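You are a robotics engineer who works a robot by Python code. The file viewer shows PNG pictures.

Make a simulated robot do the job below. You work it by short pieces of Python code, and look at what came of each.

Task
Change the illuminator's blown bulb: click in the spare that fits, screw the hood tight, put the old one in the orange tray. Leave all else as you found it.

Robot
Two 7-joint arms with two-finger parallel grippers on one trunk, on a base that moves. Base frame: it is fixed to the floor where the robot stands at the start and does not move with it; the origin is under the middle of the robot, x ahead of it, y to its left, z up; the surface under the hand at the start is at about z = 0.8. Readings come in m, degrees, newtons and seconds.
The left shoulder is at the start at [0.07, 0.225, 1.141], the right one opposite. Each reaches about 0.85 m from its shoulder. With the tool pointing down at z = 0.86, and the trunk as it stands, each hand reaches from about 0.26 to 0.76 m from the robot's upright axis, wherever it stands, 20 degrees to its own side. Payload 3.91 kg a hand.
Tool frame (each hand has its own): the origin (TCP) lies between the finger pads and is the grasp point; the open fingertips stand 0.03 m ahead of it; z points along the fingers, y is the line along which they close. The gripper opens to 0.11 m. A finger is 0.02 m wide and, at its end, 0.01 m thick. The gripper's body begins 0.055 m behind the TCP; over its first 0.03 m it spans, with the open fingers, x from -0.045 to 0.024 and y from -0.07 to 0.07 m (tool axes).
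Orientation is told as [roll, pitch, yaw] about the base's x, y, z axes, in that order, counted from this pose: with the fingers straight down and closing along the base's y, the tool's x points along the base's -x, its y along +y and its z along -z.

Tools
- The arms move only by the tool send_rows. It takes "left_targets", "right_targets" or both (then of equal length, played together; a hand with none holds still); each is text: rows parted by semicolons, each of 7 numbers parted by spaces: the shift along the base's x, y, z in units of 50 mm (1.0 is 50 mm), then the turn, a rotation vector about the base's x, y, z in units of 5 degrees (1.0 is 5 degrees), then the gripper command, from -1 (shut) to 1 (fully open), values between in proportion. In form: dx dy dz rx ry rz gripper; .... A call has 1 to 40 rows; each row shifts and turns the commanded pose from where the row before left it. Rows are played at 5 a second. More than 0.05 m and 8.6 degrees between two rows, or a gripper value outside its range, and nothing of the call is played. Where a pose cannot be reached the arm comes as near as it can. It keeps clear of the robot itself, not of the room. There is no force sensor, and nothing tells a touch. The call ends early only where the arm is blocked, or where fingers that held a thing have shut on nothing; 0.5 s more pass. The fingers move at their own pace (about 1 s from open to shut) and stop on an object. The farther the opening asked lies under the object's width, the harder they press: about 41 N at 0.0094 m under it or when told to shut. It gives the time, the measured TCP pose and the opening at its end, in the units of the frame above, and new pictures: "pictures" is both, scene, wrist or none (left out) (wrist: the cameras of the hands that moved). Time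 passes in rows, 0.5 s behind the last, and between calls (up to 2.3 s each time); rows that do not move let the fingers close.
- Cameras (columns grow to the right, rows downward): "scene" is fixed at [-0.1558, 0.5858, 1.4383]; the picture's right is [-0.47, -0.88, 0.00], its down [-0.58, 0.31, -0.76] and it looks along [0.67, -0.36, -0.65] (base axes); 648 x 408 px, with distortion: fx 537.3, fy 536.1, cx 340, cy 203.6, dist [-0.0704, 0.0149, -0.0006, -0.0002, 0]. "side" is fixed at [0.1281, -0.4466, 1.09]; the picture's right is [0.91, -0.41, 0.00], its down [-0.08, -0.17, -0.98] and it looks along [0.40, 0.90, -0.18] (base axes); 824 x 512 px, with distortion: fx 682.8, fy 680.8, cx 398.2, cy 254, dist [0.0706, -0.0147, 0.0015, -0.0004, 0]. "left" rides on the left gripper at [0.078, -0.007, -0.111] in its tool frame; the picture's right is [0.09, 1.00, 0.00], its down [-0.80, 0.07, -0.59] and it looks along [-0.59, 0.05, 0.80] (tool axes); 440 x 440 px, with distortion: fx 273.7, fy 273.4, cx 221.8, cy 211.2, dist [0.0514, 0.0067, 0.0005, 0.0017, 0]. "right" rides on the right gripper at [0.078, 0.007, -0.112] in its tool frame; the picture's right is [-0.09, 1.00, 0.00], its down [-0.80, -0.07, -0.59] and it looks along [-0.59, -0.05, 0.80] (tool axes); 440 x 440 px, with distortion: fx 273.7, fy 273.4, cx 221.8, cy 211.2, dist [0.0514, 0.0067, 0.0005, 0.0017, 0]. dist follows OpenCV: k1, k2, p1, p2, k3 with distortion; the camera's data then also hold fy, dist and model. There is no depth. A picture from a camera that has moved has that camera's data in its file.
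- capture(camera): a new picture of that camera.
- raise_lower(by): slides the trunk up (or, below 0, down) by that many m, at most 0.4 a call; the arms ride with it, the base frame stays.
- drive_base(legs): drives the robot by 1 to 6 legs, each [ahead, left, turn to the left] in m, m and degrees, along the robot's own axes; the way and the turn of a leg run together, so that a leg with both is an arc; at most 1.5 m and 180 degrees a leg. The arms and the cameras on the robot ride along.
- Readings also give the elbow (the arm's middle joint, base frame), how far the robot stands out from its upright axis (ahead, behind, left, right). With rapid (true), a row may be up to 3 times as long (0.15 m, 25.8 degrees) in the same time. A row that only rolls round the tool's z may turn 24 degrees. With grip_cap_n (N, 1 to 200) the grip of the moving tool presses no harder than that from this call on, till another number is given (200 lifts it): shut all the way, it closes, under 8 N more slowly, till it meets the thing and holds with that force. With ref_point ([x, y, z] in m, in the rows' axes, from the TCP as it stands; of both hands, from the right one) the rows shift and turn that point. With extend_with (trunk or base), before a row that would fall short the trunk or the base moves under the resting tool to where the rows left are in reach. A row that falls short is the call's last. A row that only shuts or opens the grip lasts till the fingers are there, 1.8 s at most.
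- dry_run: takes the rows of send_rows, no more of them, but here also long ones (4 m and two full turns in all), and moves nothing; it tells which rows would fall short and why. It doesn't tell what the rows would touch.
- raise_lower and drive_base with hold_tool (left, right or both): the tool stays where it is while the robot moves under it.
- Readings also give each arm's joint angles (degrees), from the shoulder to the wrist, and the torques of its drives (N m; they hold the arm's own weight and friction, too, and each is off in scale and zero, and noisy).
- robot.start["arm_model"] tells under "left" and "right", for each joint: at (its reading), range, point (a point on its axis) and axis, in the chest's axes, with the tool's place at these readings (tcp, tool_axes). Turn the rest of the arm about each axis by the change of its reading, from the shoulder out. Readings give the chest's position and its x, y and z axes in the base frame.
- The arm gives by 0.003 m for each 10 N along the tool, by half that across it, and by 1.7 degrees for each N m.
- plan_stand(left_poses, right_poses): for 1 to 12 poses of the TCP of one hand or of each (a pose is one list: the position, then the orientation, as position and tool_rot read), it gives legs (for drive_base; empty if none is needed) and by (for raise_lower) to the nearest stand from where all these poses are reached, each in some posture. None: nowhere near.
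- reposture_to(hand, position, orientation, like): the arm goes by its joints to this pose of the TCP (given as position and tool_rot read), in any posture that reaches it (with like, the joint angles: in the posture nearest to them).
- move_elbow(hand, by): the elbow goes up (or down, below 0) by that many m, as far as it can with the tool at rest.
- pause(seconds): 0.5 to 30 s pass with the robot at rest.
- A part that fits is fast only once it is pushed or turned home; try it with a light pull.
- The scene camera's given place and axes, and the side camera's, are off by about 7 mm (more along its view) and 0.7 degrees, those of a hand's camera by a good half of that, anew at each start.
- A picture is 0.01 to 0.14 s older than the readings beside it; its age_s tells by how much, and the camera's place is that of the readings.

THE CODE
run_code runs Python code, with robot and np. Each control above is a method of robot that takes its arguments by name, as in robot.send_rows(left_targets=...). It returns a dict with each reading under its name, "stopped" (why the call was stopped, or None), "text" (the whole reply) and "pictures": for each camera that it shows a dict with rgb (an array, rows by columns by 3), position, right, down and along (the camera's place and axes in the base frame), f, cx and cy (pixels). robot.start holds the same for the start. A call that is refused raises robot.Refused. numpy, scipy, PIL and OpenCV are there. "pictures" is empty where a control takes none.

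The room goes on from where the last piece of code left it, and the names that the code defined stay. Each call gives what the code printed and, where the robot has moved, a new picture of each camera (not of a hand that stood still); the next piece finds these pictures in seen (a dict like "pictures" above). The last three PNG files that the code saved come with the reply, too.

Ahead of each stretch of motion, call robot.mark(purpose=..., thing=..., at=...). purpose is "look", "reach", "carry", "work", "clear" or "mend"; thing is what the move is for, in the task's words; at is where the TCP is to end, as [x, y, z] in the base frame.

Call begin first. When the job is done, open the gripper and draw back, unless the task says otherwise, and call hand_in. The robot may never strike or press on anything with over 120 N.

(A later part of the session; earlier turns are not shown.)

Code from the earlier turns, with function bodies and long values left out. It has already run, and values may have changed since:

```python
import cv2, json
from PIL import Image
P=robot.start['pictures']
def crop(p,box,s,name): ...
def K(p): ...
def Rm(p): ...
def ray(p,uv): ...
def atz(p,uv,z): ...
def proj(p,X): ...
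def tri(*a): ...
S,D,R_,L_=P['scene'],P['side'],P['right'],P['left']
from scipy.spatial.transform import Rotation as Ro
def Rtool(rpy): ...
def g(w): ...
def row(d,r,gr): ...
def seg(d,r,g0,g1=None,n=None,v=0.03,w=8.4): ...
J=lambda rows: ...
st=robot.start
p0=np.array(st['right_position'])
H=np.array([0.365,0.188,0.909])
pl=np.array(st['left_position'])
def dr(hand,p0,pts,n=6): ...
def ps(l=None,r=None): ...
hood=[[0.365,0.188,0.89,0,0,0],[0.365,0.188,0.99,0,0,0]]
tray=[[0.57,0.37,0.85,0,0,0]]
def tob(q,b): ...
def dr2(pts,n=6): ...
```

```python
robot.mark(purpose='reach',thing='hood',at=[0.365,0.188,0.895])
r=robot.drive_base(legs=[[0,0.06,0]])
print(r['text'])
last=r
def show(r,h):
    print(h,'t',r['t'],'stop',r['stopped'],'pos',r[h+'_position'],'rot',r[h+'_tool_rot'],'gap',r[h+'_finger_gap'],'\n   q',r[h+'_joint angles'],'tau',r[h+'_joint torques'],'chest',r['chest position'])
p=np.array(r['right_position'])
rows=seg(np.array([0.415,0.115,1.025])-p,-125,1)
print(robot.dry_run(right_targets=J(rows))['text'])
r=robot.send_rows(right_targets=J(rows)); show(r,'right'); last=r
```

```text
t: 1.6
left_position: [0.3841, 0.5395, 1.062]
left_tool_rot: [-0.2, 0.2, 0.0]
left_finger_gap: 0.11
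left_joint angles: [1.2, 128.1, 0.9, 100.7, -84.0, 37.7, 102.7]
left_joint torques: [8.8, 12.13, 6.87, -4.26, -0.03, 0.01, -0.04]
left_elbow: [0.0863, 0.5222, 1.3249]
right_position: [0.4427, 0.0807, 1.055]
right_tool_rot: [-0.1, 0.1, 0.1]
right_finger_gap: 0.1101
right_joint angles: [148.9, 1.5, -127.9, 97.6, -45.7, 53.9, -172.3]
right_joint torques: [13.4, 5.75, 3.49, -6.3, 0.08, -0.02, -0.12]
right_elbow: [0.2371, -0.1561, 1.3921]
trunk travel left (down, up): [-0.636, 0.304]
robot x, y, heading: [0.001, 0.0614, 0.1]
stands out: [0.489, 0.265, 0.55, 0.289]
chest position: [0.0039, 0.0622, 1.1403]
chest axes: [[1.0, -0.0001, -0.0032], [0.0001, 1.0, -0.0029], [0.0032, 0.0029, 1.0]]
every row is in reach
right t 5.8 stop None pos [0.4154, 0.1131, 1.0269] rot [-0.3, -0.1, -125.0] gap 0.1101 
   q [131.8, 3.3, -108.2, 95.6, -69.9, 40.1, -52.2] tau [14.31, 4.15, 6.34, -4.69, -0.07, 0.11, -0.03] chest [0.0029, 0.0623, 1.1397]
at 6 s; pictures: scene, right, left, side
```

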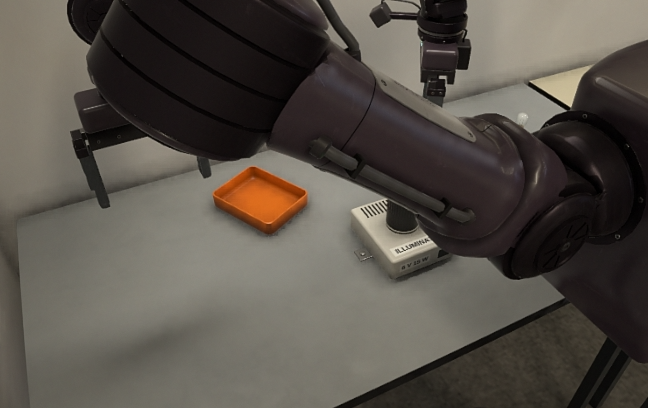

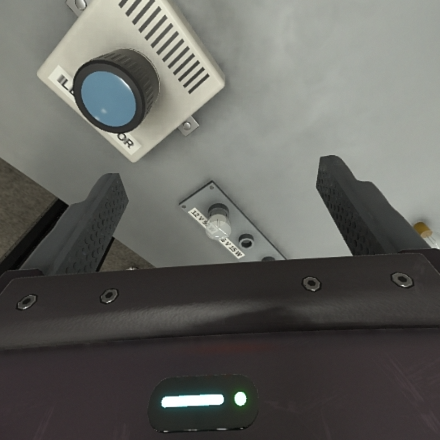

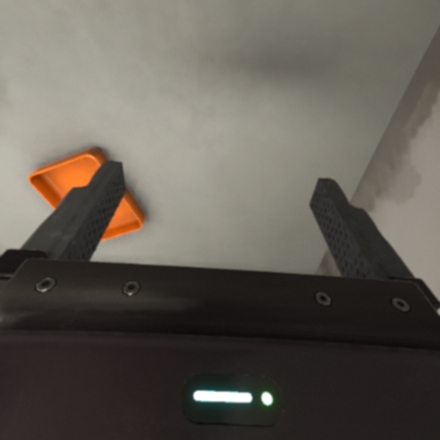

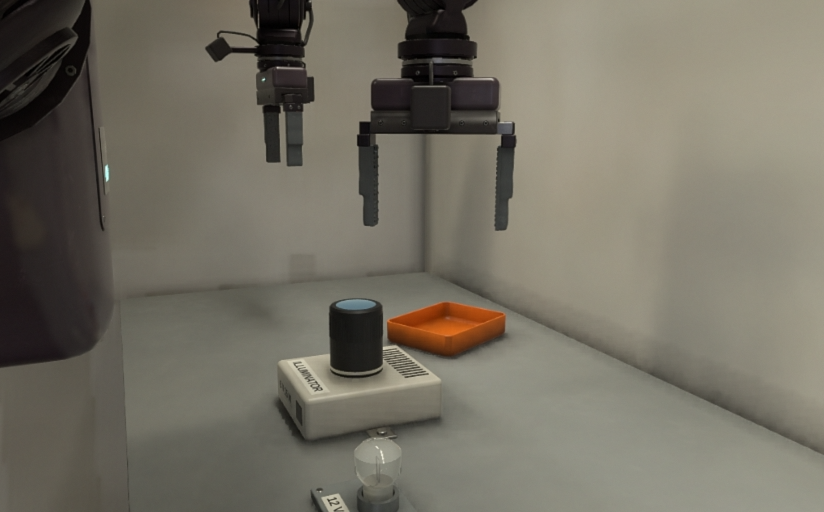

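```python
A1=dict(seen)
im=Image.fromarray(seen['right']['rgb']).crop((165,160,305,290)).resize((1120,1040),Image.BICUBIC).rotate(42,Image.BICUBIC); im.save('a.png')
def bluemask(p):
    a=p['rgb'].astype(int); m=((a[...,2]-a[...,0])>22).astype(np.uint8)
    n,lab,stt,c=cv2.connectedComponentsWithStats(m); return m,lab,stt,c
from scipy.optimize import least_squares
def fitcirc(Q):
    f=lambda x:np.hypot(Q[:,0]-x[0],Q[:,1]-x[1])-x[2]
    s=least_squares(f,[Q[:,0].mean(),Q[:,1].mean(),0.02],loss='soft_l1',f_scale=0.0005); return s.x,np.abs(f(s.x)).mean()
def bluecirc(p,z,near):
    m,lab,stt,c=bluemask(p); u=proj(p,near)[0]
    ks=[k for k in range(1,len(stt)) if stt[k,4]>80]; k=min(ks,key=lambda k:np.linalg.norm(c[k]-u))
    cn=max(cv2.findContours((lab==k).astype(np.uint8),cv2.RETR_EXTERNAL,cv2.CHAIN_APPROX_NONE)[0],key=len)[:,0]
    return fitcirc(np.array([atz(p,tuple(q),z) for q in cn]))
for z in (0.905,0.909,0.913):
    print(z,bluecirc(seen['right'],z,H),bluecirc(S,z,H),bluecirc(D,z,H))
crop(seen['scene'],(490,90,560,150),10,'b.png')
crop(P['right'],(10,140,70,200),14,'c.png')
print(atz(seen['right'],(246,241),0.815),atz(seen['right'],(268,260),0.815),atz(seen['right'],(219,212),0.815))
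```

```text
0.905 (array([0.356 , 0.1857, 0.0204]), np.float64(0.0002514989873019843)) (array([0.3675, 0.1889, 0.0187]), np.float64(0.0005256141047827354)) (array([0.3721, 0.208 , 0.0176]), np.float64(0.001279641760284873))
0.909 (array([0.3579, 0.1855, 0.0201]), np.float64(0.0002472236867797939)) (array([0.3636, 0.1919, 0.0185]), np.float64(0.0005216996653902823)) (array([0.3669, 0.1938, 0.0172]), np.float64(0.001252180310473049))
0.913 (array([0.3598, 0.1853, 0.0197]), np.float64(0.00024294688539906858)) (array([0.3597, 0.1949, 0.0184]), np.float64(0.00051778498396539)) (array([0.3616, 0.1797, 0.0168]), np.float64(0.001224716186989453))
[ 0.3025 -0.0774  0.815 ] [ 0.3047 -0.1352  0.815 ] [ 0.3068 -0.0063  0.815 ]
at 6 s; pictures: a.png, b.png, c.png
```

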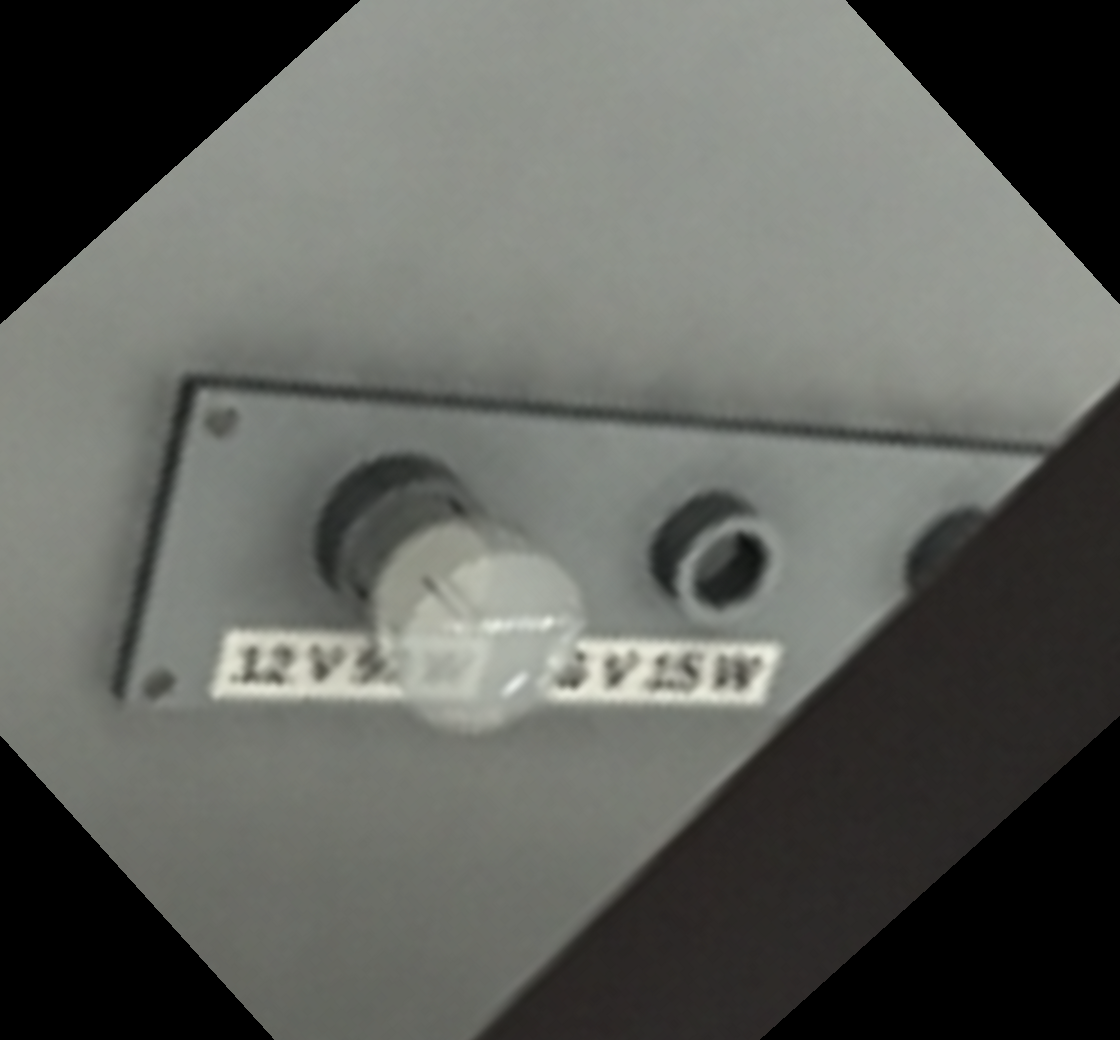

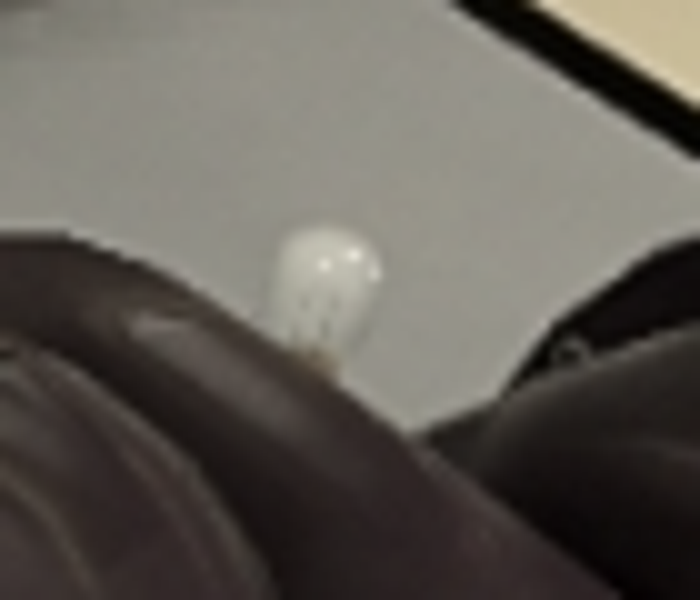

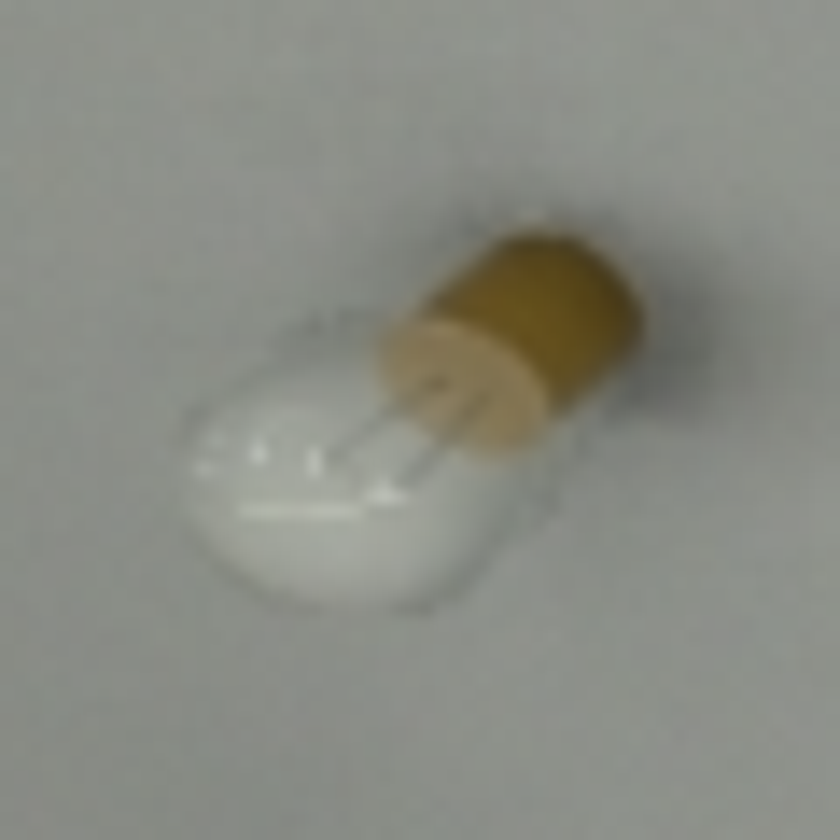

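```python
cmdR=np.array([0.415,0.115,1.025]); yawR=-125.
views=[(P['right'],st),(A1['right'],last)]
def mvR(q=None,yaw=None,g0=1,g1=None,n=None,v=0.03,w=8.4,pic=True,**kw):
    global cmdR,yawR,last
    q=cmdR.copy() if q is None else np.array(q,float); yaw=yawR if yaw is None else yaw
    rows=seg(q-cmdR,yaw-yawR,g0,g1,n,v,w)
    r=robot.send_rows(right_targets=J(rows),**kw); cmdR=q; yawR=yaw; last=r; show(r,'right')
    if pic: views.append((robot.capture(camera='right')['pictures']['right'],r))
    return r
r=mvR([0.388,0.151,0.997],-220)
if not r['stopped']: r=mvR([0.361,0.187,0.968],-320)
Image.fromarray(views[2][0]['rgb']).resize((1100,1100),Image.BICUBIC).save('a.png')
Image.fromarray(views[3][0]['rgb']).resize((1100,1100),Image.BICUBIC).save('b.png')
Image.fromarray(views[1][0]['rgb']).resize((1100,1100),Image.BICUBIC).save('c.png')
for z in (0.905,0.909,0.913):
    print(z,[bluecirc(v[0],z,H)[0] for v in views[1:]])
```

```text
right t 8.5 stop None pos [0.3889, 0.1481, 0.999] rot [0.3, -0.1, 139.9] gap 0.1101 
   q [127.1, -1.8, -104.4, 95.4, -70.5, 35.4, 48.6] tau [13.69, 5.7, 6.7, -4.04, -0.03, 0.0, -0.12] chest [0.0033, 0.063, 1.1399]
right t 11.5 stop None pos [0.3617, 0.1845, 0.9696] rot [0.1, 0.0, 40.1] gap 0.1101 
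   q [121.4, -7.8, -100.9, 93.4, -72.2, 30.0, 152.9] tau [13.81, 4.8, 6.67, -3.93, -0.07, 0.12, -0.09] chest [0.0031, 0.063, 1.1393]
0.905 [array([0.356 , 0.1857, 0.0204]), array([0.3585, 0.1904, 0.0204]), array([0.3679, 0.1848, 0.0203])]
0.909 [array([0.3579, 0.1855, 0.0201]), array([0.3602, 0.1885, 0.02  ]), array([0.3663, 0.1838, 0.0199])]
0.913 [array([0.3598, 0.1853, 0.0197]), array([0.3618, 0.1866, 0.0196]), array([0.3647, 0.1828, 0.0194])]
at 11 s; pictures: scene, right, side, a.png, b.png, c.png
```

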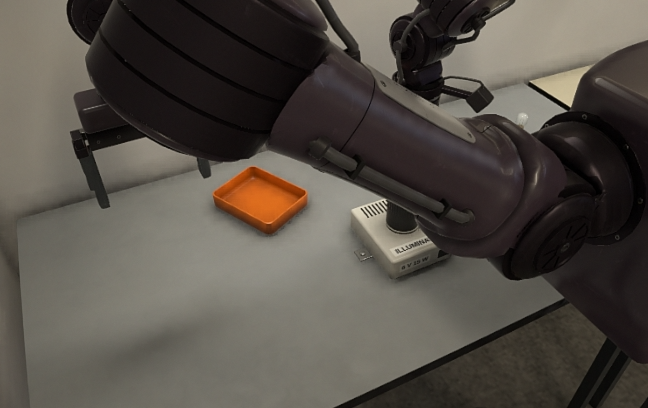

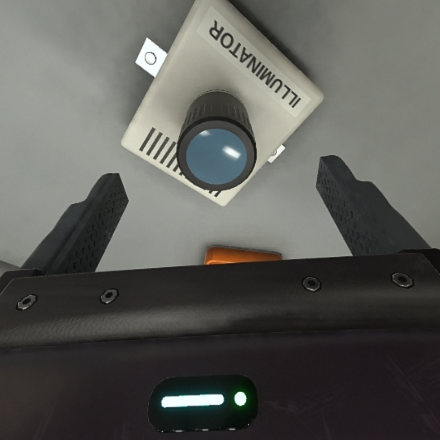

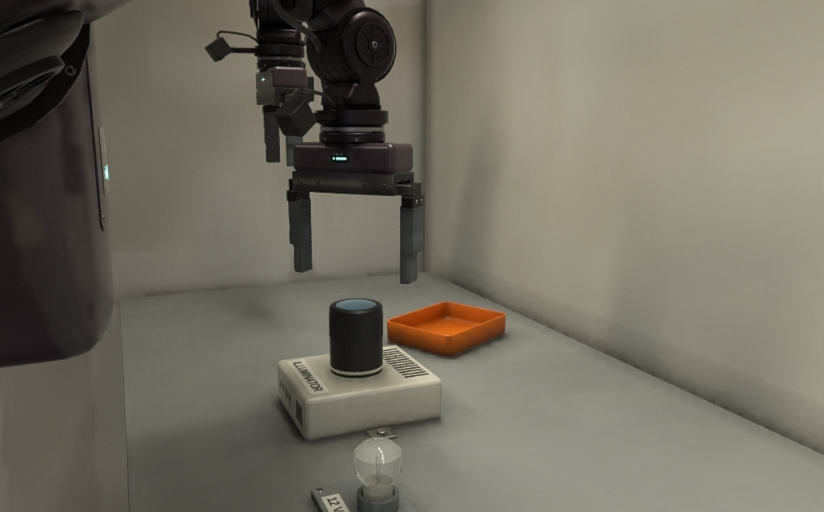

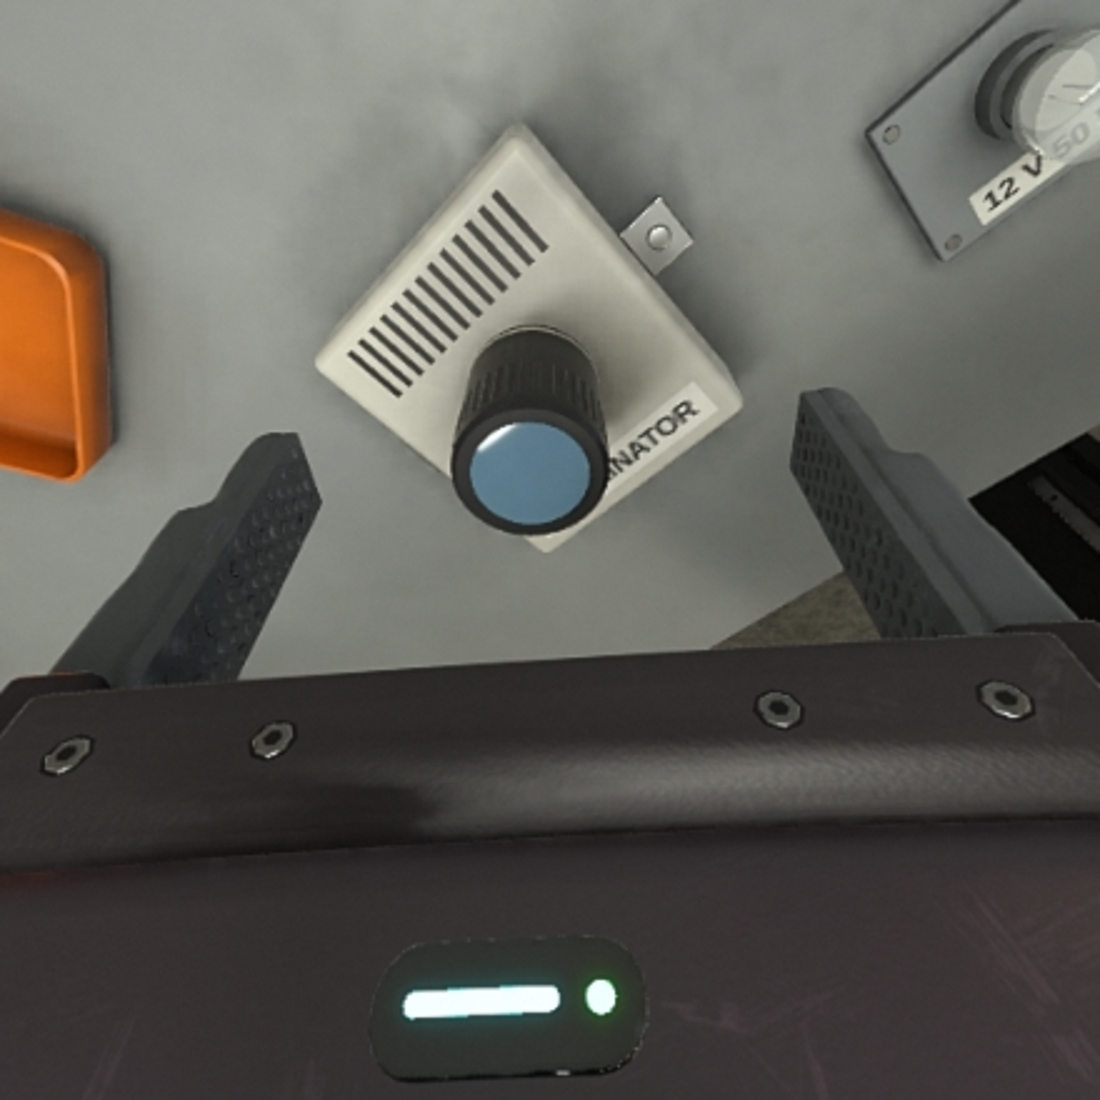

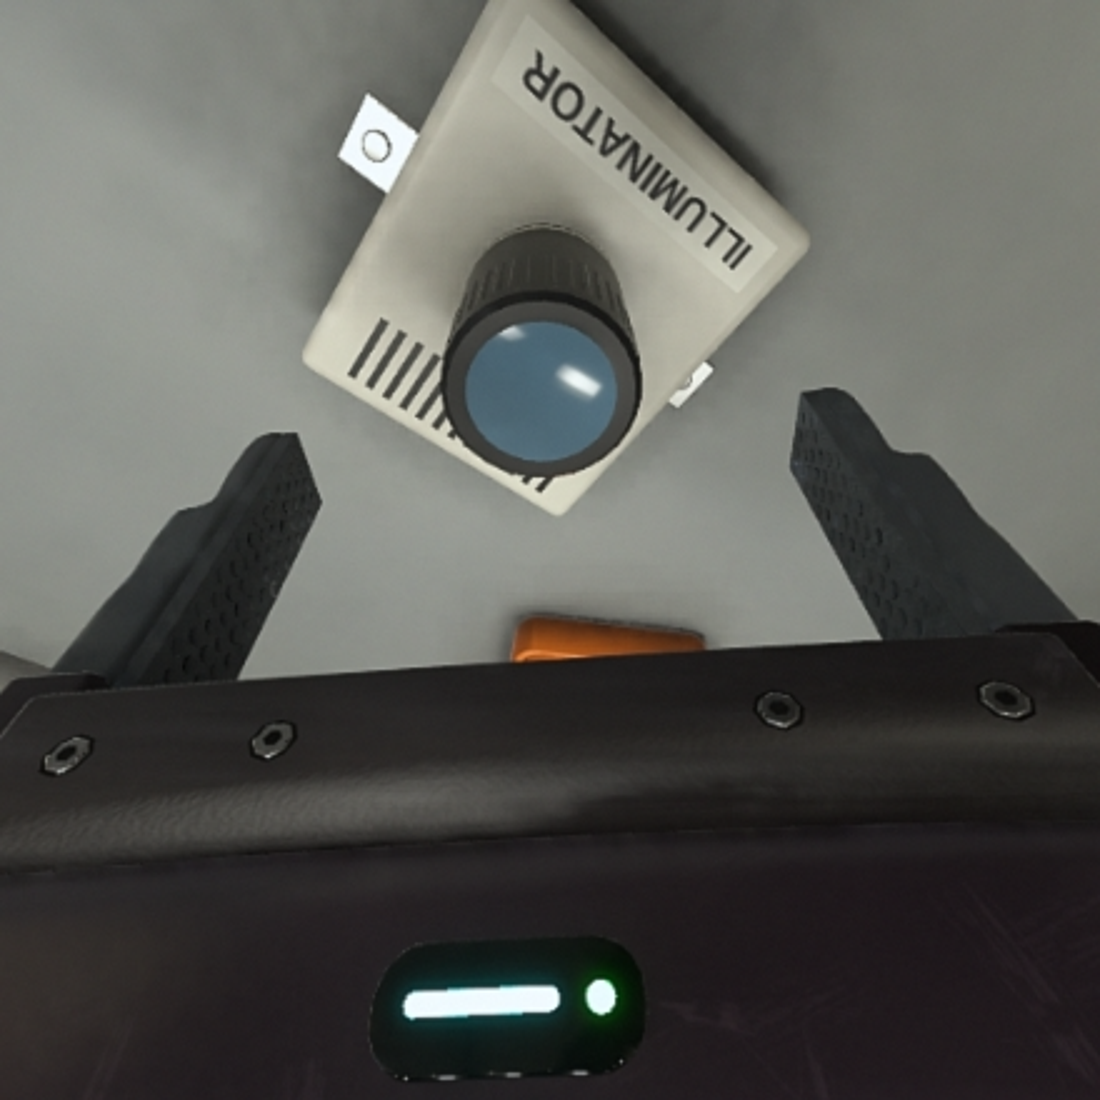

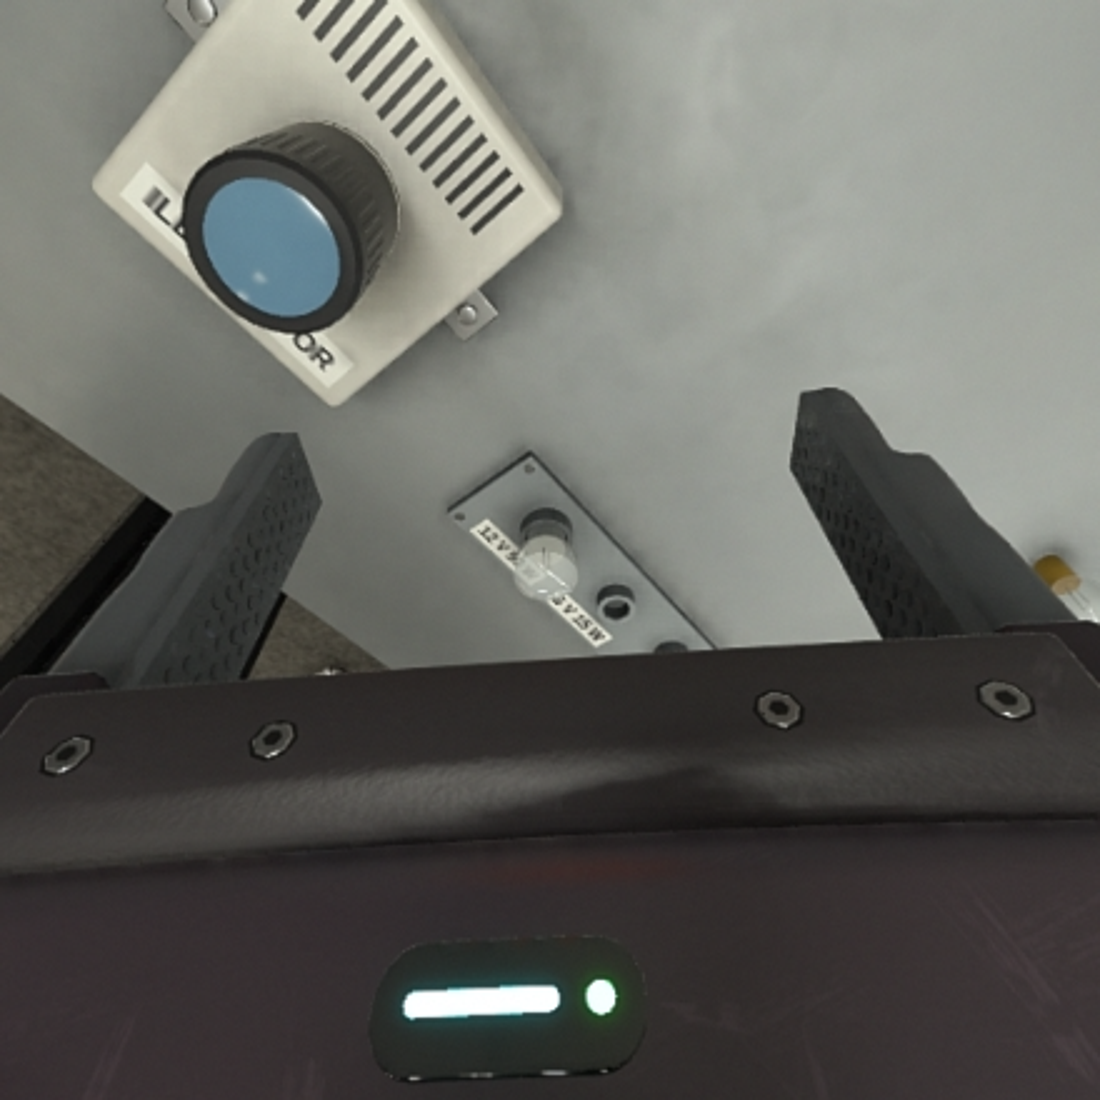

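```python
def px(u,v,s,o=(0,0)): return (o[0]+u/s-0.5,o[1]+v/s-0.5)
obs={0:{'v1f':px(1009,191,3),'v1n':px(1026,99,3),'v9f':px(1276,164,3),'v9n':px(1311,67,3),'tf':px(884,12,3)},
1:{k:px(*v,2.5) for k,v in {'ts':(468,315),'tf':(497,313),'tn':(464,340),'v1f':(520,187),'v1n':(475,232),'rf':(529,468),'rn':(459,517)}.items()},
2:{k:px(*v,2.5) for k,v in {'ts':(659,237),'tf':(660,197),'tn':(693,241),'v1f':(497,192),'v1n':(546,251),'v9f':(350,353),'v9n':(396,396),'rf':(892,134),'rn':(953,242)}.items()},
3:{k:px(*v,2.5) for k,v in {'ts':(376,146),'tf':(338,154),'tn':(367,93),'v1n':(385,320),'v1f':(351,377),'v9f':(541,491)}.items()}}
for i in (1,2,3):
    c=bluecirc(views[i][0],0.911,H)[0]; obs[i]['hood']=tuple(proj(views[i][0],[c[0],c[1],0.911])[0])
tips={(0.01,-0.055,0.03):px(299,433,2.5),(-0.01,-0.055,0.03):px(321,500,2.5),(0.01,0.055,0.03):px(802,391,2.5),(-0.01,0.055,0.03):px(790,466,2.5)}
def corr(p,e,dw=None):
    q=dict(p); R=Rm(p); q['position']=np.array(p['position'])+R.T@e[:3]; Rn=Ro.from_rotvec(e[3:6]).as_matrix()@R
    if dw is not None:
        q['position']=q['position']+dw[:3]; Rn=Rn@Ro.from_rotvec(dw[3:]).as_matrix()
    q['right'],q['down'],q['along']=Rn; return q
def toolcam(p,r,h='right'):
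    Rt=Rtool(r[h+'_tool_rot']); t=np.array(r[h+'_position']); q=dict(p)
    q['position']=Rt.T@(p['position']-t)
    for k in ('right','down','along'): q[k]=Rt.T@p[k]
    return q
for v in views: 
    tc=toolcam(*v); print(tc['position'],tc['along'])
TC=toolcam(*views[3])
print([ (proj(TC,k)[0]-v).round(1) for k,v in tips.items()])
def BA(obs,usetips=True):
    names=sorted({k for o in obs.values() for k in o})
    names=[n for n in names if sum(n in o for o in obs.values())>1]
    X0=[tri(*[(views[i][0],o[n]) for i,o in obs.items() if n in o])[0] for n in names]
    ids=list(obs); nv=len(ids)
    def f(x):
        e=x[:6]; res=[e[:3]/0.003,e[3:]/0.006]; X=x[6+6*nv:].reshape(-1,3)
        for j,i in enumerate(ids):
            dw=x[6+6*j:12+6*j]; res+=[dw[:3]/0.0005,dw[3:]/0.0017]; q=corr(views[i][0],e,dw)
            for n,uv in obs[i].items():
                if n in names: res.append((proj(q,X[names.index(n)])[0]-uv)/0.5)
        if usetips:
            q=corr(TC,e)
            for k,v in tips.items(): res.append((proj(q,k)[0]-v)/1.5)
        return np.concatenate(res)
    s=least_squares(f,np.r_[np.zeros(6+6*nv),np.ravel(X0)],x_scale=0.001)
    sd=np.sqrt(np.diag(np.linalg.inv(s.jac.T@s.jac)))
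    print('cost',s.cost,'e',s.x[:6],'sd',sd[:6])
    Xs=dict(zip(names,s.x[6+6*nv:].reshape(-1,3)))
    for n,d in zip(names,sd[6+6*nv:].reshape(-1,3)): print('  ',n,Xs[n],d)
    return s.x[:6],Xs
BA(obs,False); eR,Xs=BA(obs)
```

```text
[ 0.0799  0.0074 -0.1119] [-0.5918 -0.0518  0.8044]
[ 0.078  0.006 -0.109] [-0.5923 -0.0528  0.8041]
[ 0.0766  0.0067 -0.1102] [-0.5928 -0.0513  0.8037]
[ 0.0778  0.0078 -0.1106] [-0.5919 -0.0541  0.8043]
[array([ 3.7, -5.1]), array([ 4.9, -2.6]), array([-0.7, -4.3]), array([-0.2, -2.7])]
cost 10.531686610076704 e [ 0.0004 -0.0004 -0.0003  0.0005 -0.0067 -0.0033] sd [0.0008 0.002  0.0025 0.0033 0.0032 0.0036]
   hood [0.3623 0.1836 0.915 ] [0.0005 0.0005 0.0033]
   rf [0.3262 0.0289 0.81  ] [0.002  0.0014 0.0057]
   rn [0.2735 0.0304 0.8108] [0.0028 0.0015 0.0059]
   tf [0.371  0.1027 0.8064] [0.0005 0.0005 0.0036]
   tn [0.3488 0.1035 0.8069] [0.0006 0.0005 0.0037]
   ts [0.3604 0.1123 0.8093] [0.0005 0.0005 0.0037]
   v1f [0.4221 0.1407 0.847 ] [0.0005 0.0005 0.0035]
   v1n [0.3968 0.1414 0.8468] [0.0004 0.0004 0.0035]
   v9f [0.4242 0.225  0.8465] [0.0007 0.001  0.0036]
   v9n [0.3996 0.2287 0.8417] [0.0007 0.0016 0.0043]
cost 13.76373562258251 e [-0.     -0.0024  0.0029 -0.0003 -0.0074 -0.0038] sd [0.0006 0.0007 0.0009 0.0029 0.003  0.0031]
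   hood [0.3624 0.1835 0.9116] [0.0005 0.0005 0.0012]
   rf [0.3261 0.0289 0.806 ] [0.0019 0.0014 0.0049]
   rn [0.2734 0.0304 0.8067] [0.0028 0.0015 0.0051]
   tf [0.371  0.1028 0.8028] [0.0005 0.0005 0.002 ]
   tn [0.3489 0.1035 0.8033] [0.0006 0.0005 0.0021]
   ts [0.3605 0.1123 0.8058] [0.0005 0.0005 0.0021]
   v1f [0.4221 0.1407 0.8434] [0.0005 0.0004 0.0017]
   v1n [0.3969 0.1413 0.8432] [0.0004 0.0004 0.0016]
   v9f [0.4242 0.2249 0.8429] [0.0007 0.0009 0.002 ]
   v9n [0.3996 0.2286 0.8381] [0.0007 0.0016 0.003 ]
at 11 s; pictures: none, as the robot has not moved
```

```python
HC=np.array([0.3622,0.1853,0.895])
robot.mark(purpose='reach',thing='hood',at=[0.362,0.184,0.895])
rows=seg(HC-cmdR,0,1,g(0.075),v=0.016)+[row([0,0,0],[0,0,0],-1)]
r=robot.send_rows(right_targets=J(rows)); cmdR=HC.copy(); last=r; show(r,'right')
def cap(c): return robot.capture(camera=c)['pictures'][c]
def camtcp(p,h='right'):
    # TCP as implied by the camera's data
    tc=TC if h=='right' else TCL
    Rt=Rm(p).T@Rm(tc); off=np.array([0.078,0.007,-0.112]) if h=='right' else np.array([0.078,-0.007,-0.111])
    return p['position']-Rt@off
TCL=toolcam(P['left'],st,'left')
p=cap('right'); print(camtcp(p)); print(bluecirc(corr(p,eR),0.9116,H))
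G0=cap('side'); crop(G0,(290,220,430,400),6,'a.png')
```

```text
right t 14.1 stop None pos [0.3634, 0.1848, 0.8978] rot [0.1, 0.2, 40.0] gap 0.0526 
   q [114.0, -10.0, -107.4, 93.8, -66.8, 22.1, 154.7] tau [14.59, 4.37, 6.46, -2.79, -0.76, 0.08, -0.02] chest [0.0046, 0.0634, 1.1402]
[0.3619 0.1848 0.8944]
(array([0.3521, 0.1698, 0.0034]), np.float64(0.0008200058297562229))
at 14 s; pictures: scene, right, side, a.png
```

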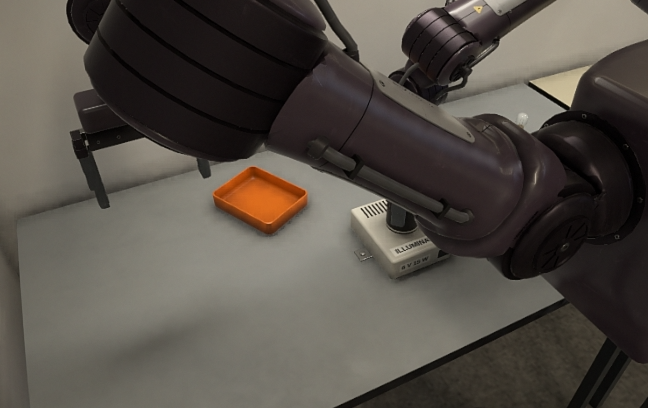

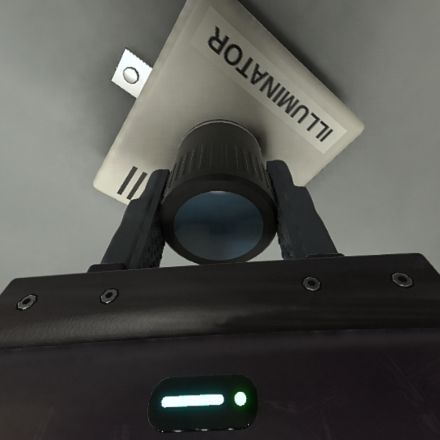

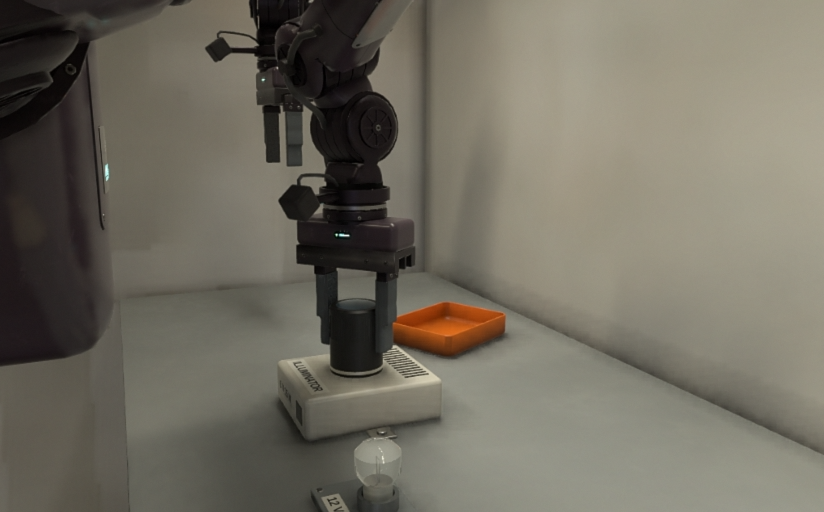

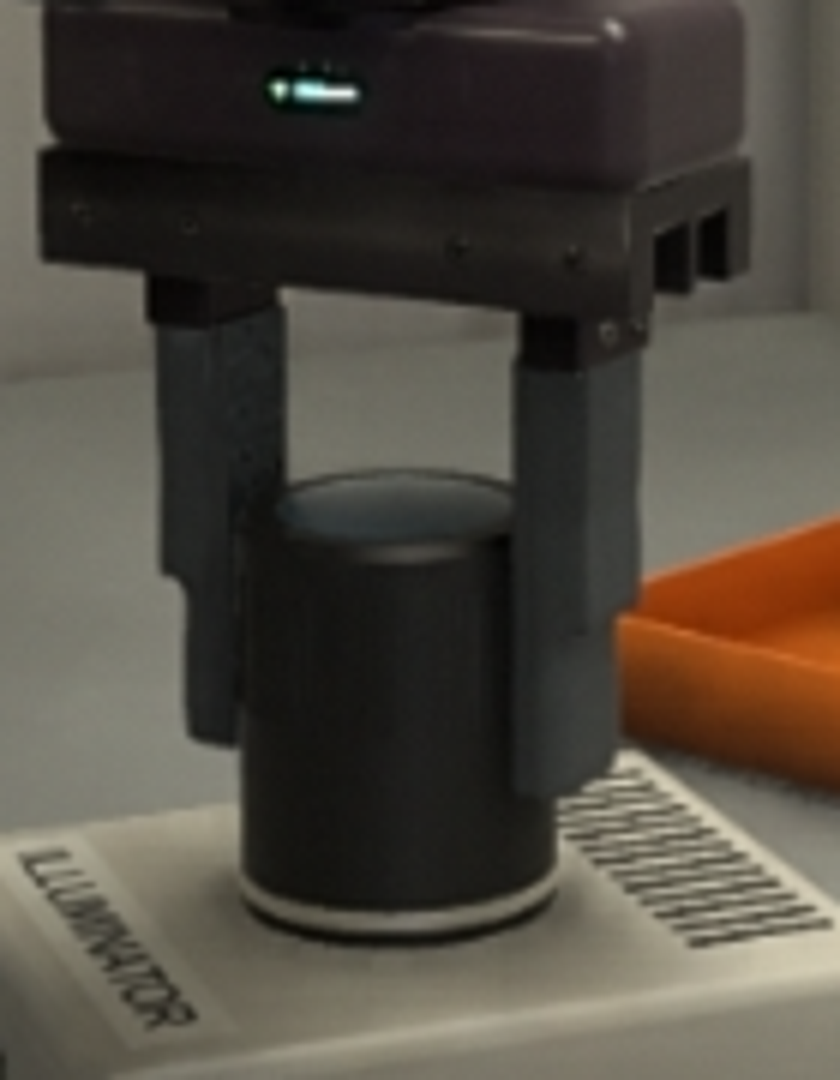

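```python
W0=cap('right')
robot.mark(purpose='work',thing='hood',at=[0.362,0.184,0.897])
r=mvR(cmdR+[0,0,0.001],-200,g0=-1,pic=False)
W1=cap('right'); G1=cap('side'); print(camtcp(W1))
def strip(ps,box,s,name):
    ims=[np.array(Image.fromarray(p['rgb']).crop(box).resize(((box[2]-box[0])*s,(box[3]-box[1])*s),Image.BICUBIC)) for p in ps]
    Image.fromarray(np.hstack(ims)).save(name)
def bright(p,gm=0.6):
    q=dict(p); q['rgb']=(255*(p['rgb']/255.)**gm).astype(np.uint8); return q
strip([G0,G1],(310,280,405,390),7,'a.png'); strip([bright(W0),bright(W1)],(150,105,290,270),5,'b.png')
```

```text
right t 17.5 stop None pos [0.3629, 0.1847, 0.8983] rot [0.0, 0.2, 159.8] gap 0.0526 
   q [129.8, -15.3, -120.1, 98.0, -43.5, 32.1, 46.6] tau [13.84, 7.32, 4.27, -4.95, -0.26, -0.18, -0.14] chest [0.0026, 0.0637, 1.1406]
[0.363  0.184  0.8961]
at 18 s; pictures: scene, right, side, a.png, b.png
```

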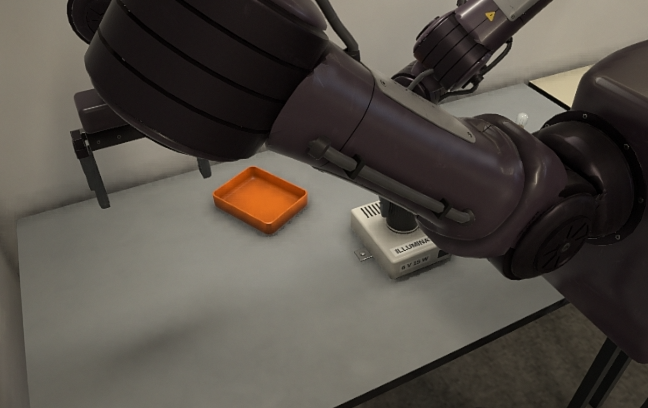

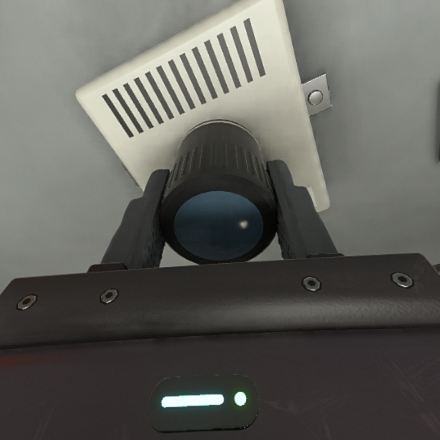

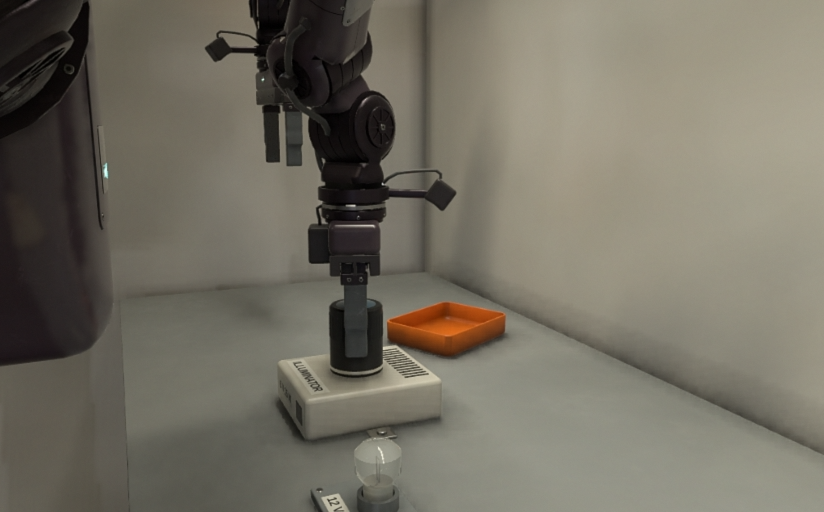

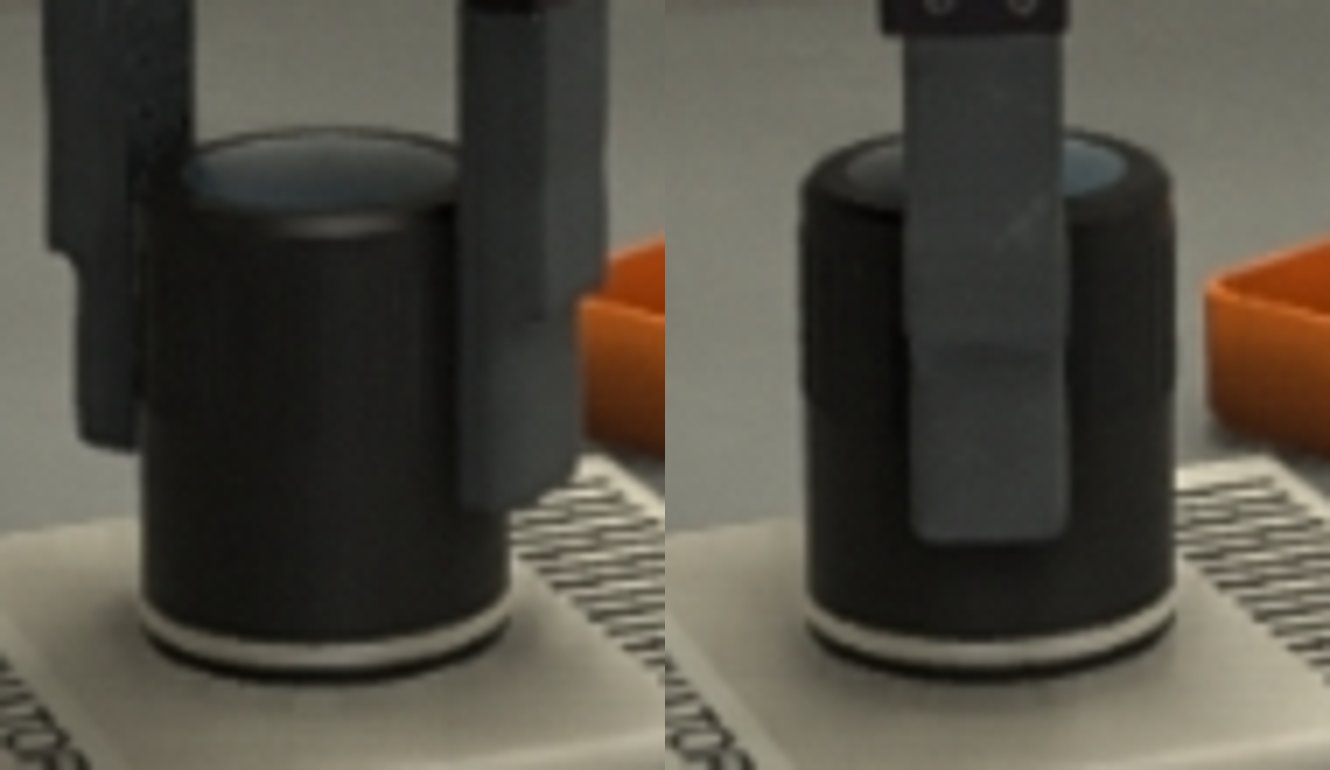

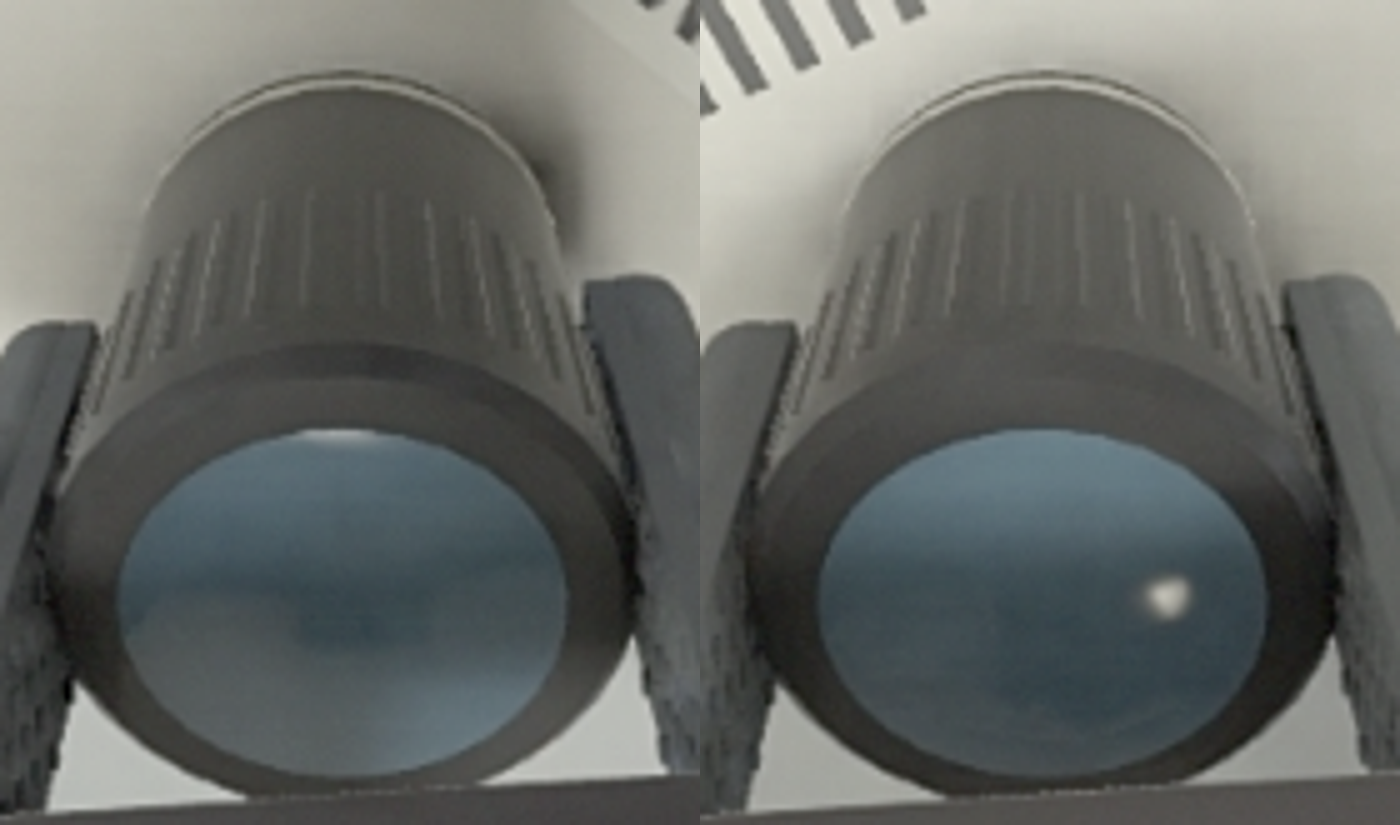

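```python
print(robot.dry_run(right_targets=J(seg([0,0,0.004],195,-1)))['text'])
r=mvR(cmdR+[0,0,0.004],-5,g0=-1,pic=False)
W2=cap('right'); G2=cap('side'); print(camtcp(W2))
def ringrow(p):
    a=p['rgb'][355:385,350:363].astype(float).mean((1,2)); 
    return a.round(0)
for q in (D,G0,G1,G2): print(ringrow(q))
strip([G0,G2],(310,280,405,390),7,'a.png'); strip([bright(W0),bright(W2)],(150,105,290,270),5,'b.png')
```

```text
every row is in reach
right t 22.7 stop None pos [0.363, 0.1832, 0.8974] rot [-0.1, 0.2, -4.7] gap 0.0526 
   q [128.9, -14.7, -119.3, 97.7, -45.0, 32.1, -149.6] tau [17.22, 10.9, 7.16, -8.69, -0.35, -0.57, -0.11] chest [0.0039, 0.0638, 1.1392]
[0.3628 0.1827 0.8948]
[ 30.  30.  29.  29.  29.  29.  30.  30.  30.  29.  29.  29.  29.  29.
  29.  25.  40. 104. 122. 113.  51.  17.  38.  90. 109. 109. 113. 118.
 127. 134.]
[ 27.  27.  27.  27.  26.  27.  27.  27.  27.  27.  27.  27.  26.  26.
  26.  22.  36.  94. 109. 102.  47.  16.  33.  77.  94.  95.  99. 103.
 110. 112.]
[ 55.  52.  32.  18.  19.  20.  21.  23.  24.  25.  26.  27.  26.  26.
  26.  25.  56. 114. 110.  82.  34.  17.  40.  73.  81.  85.  90. 101.
 108. 111.]
[ 37.  28.  21.  21.  22.  23.  24.  25.  25.  25.  26.  26.  26.  26.
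  24.  51. 110. 119. 102.  48.  19.  28.  57.  66.  73.  77.  91. 102.
 109. 112.]
at 23 s; pictures: scene, right, side, a.png, b.png
```

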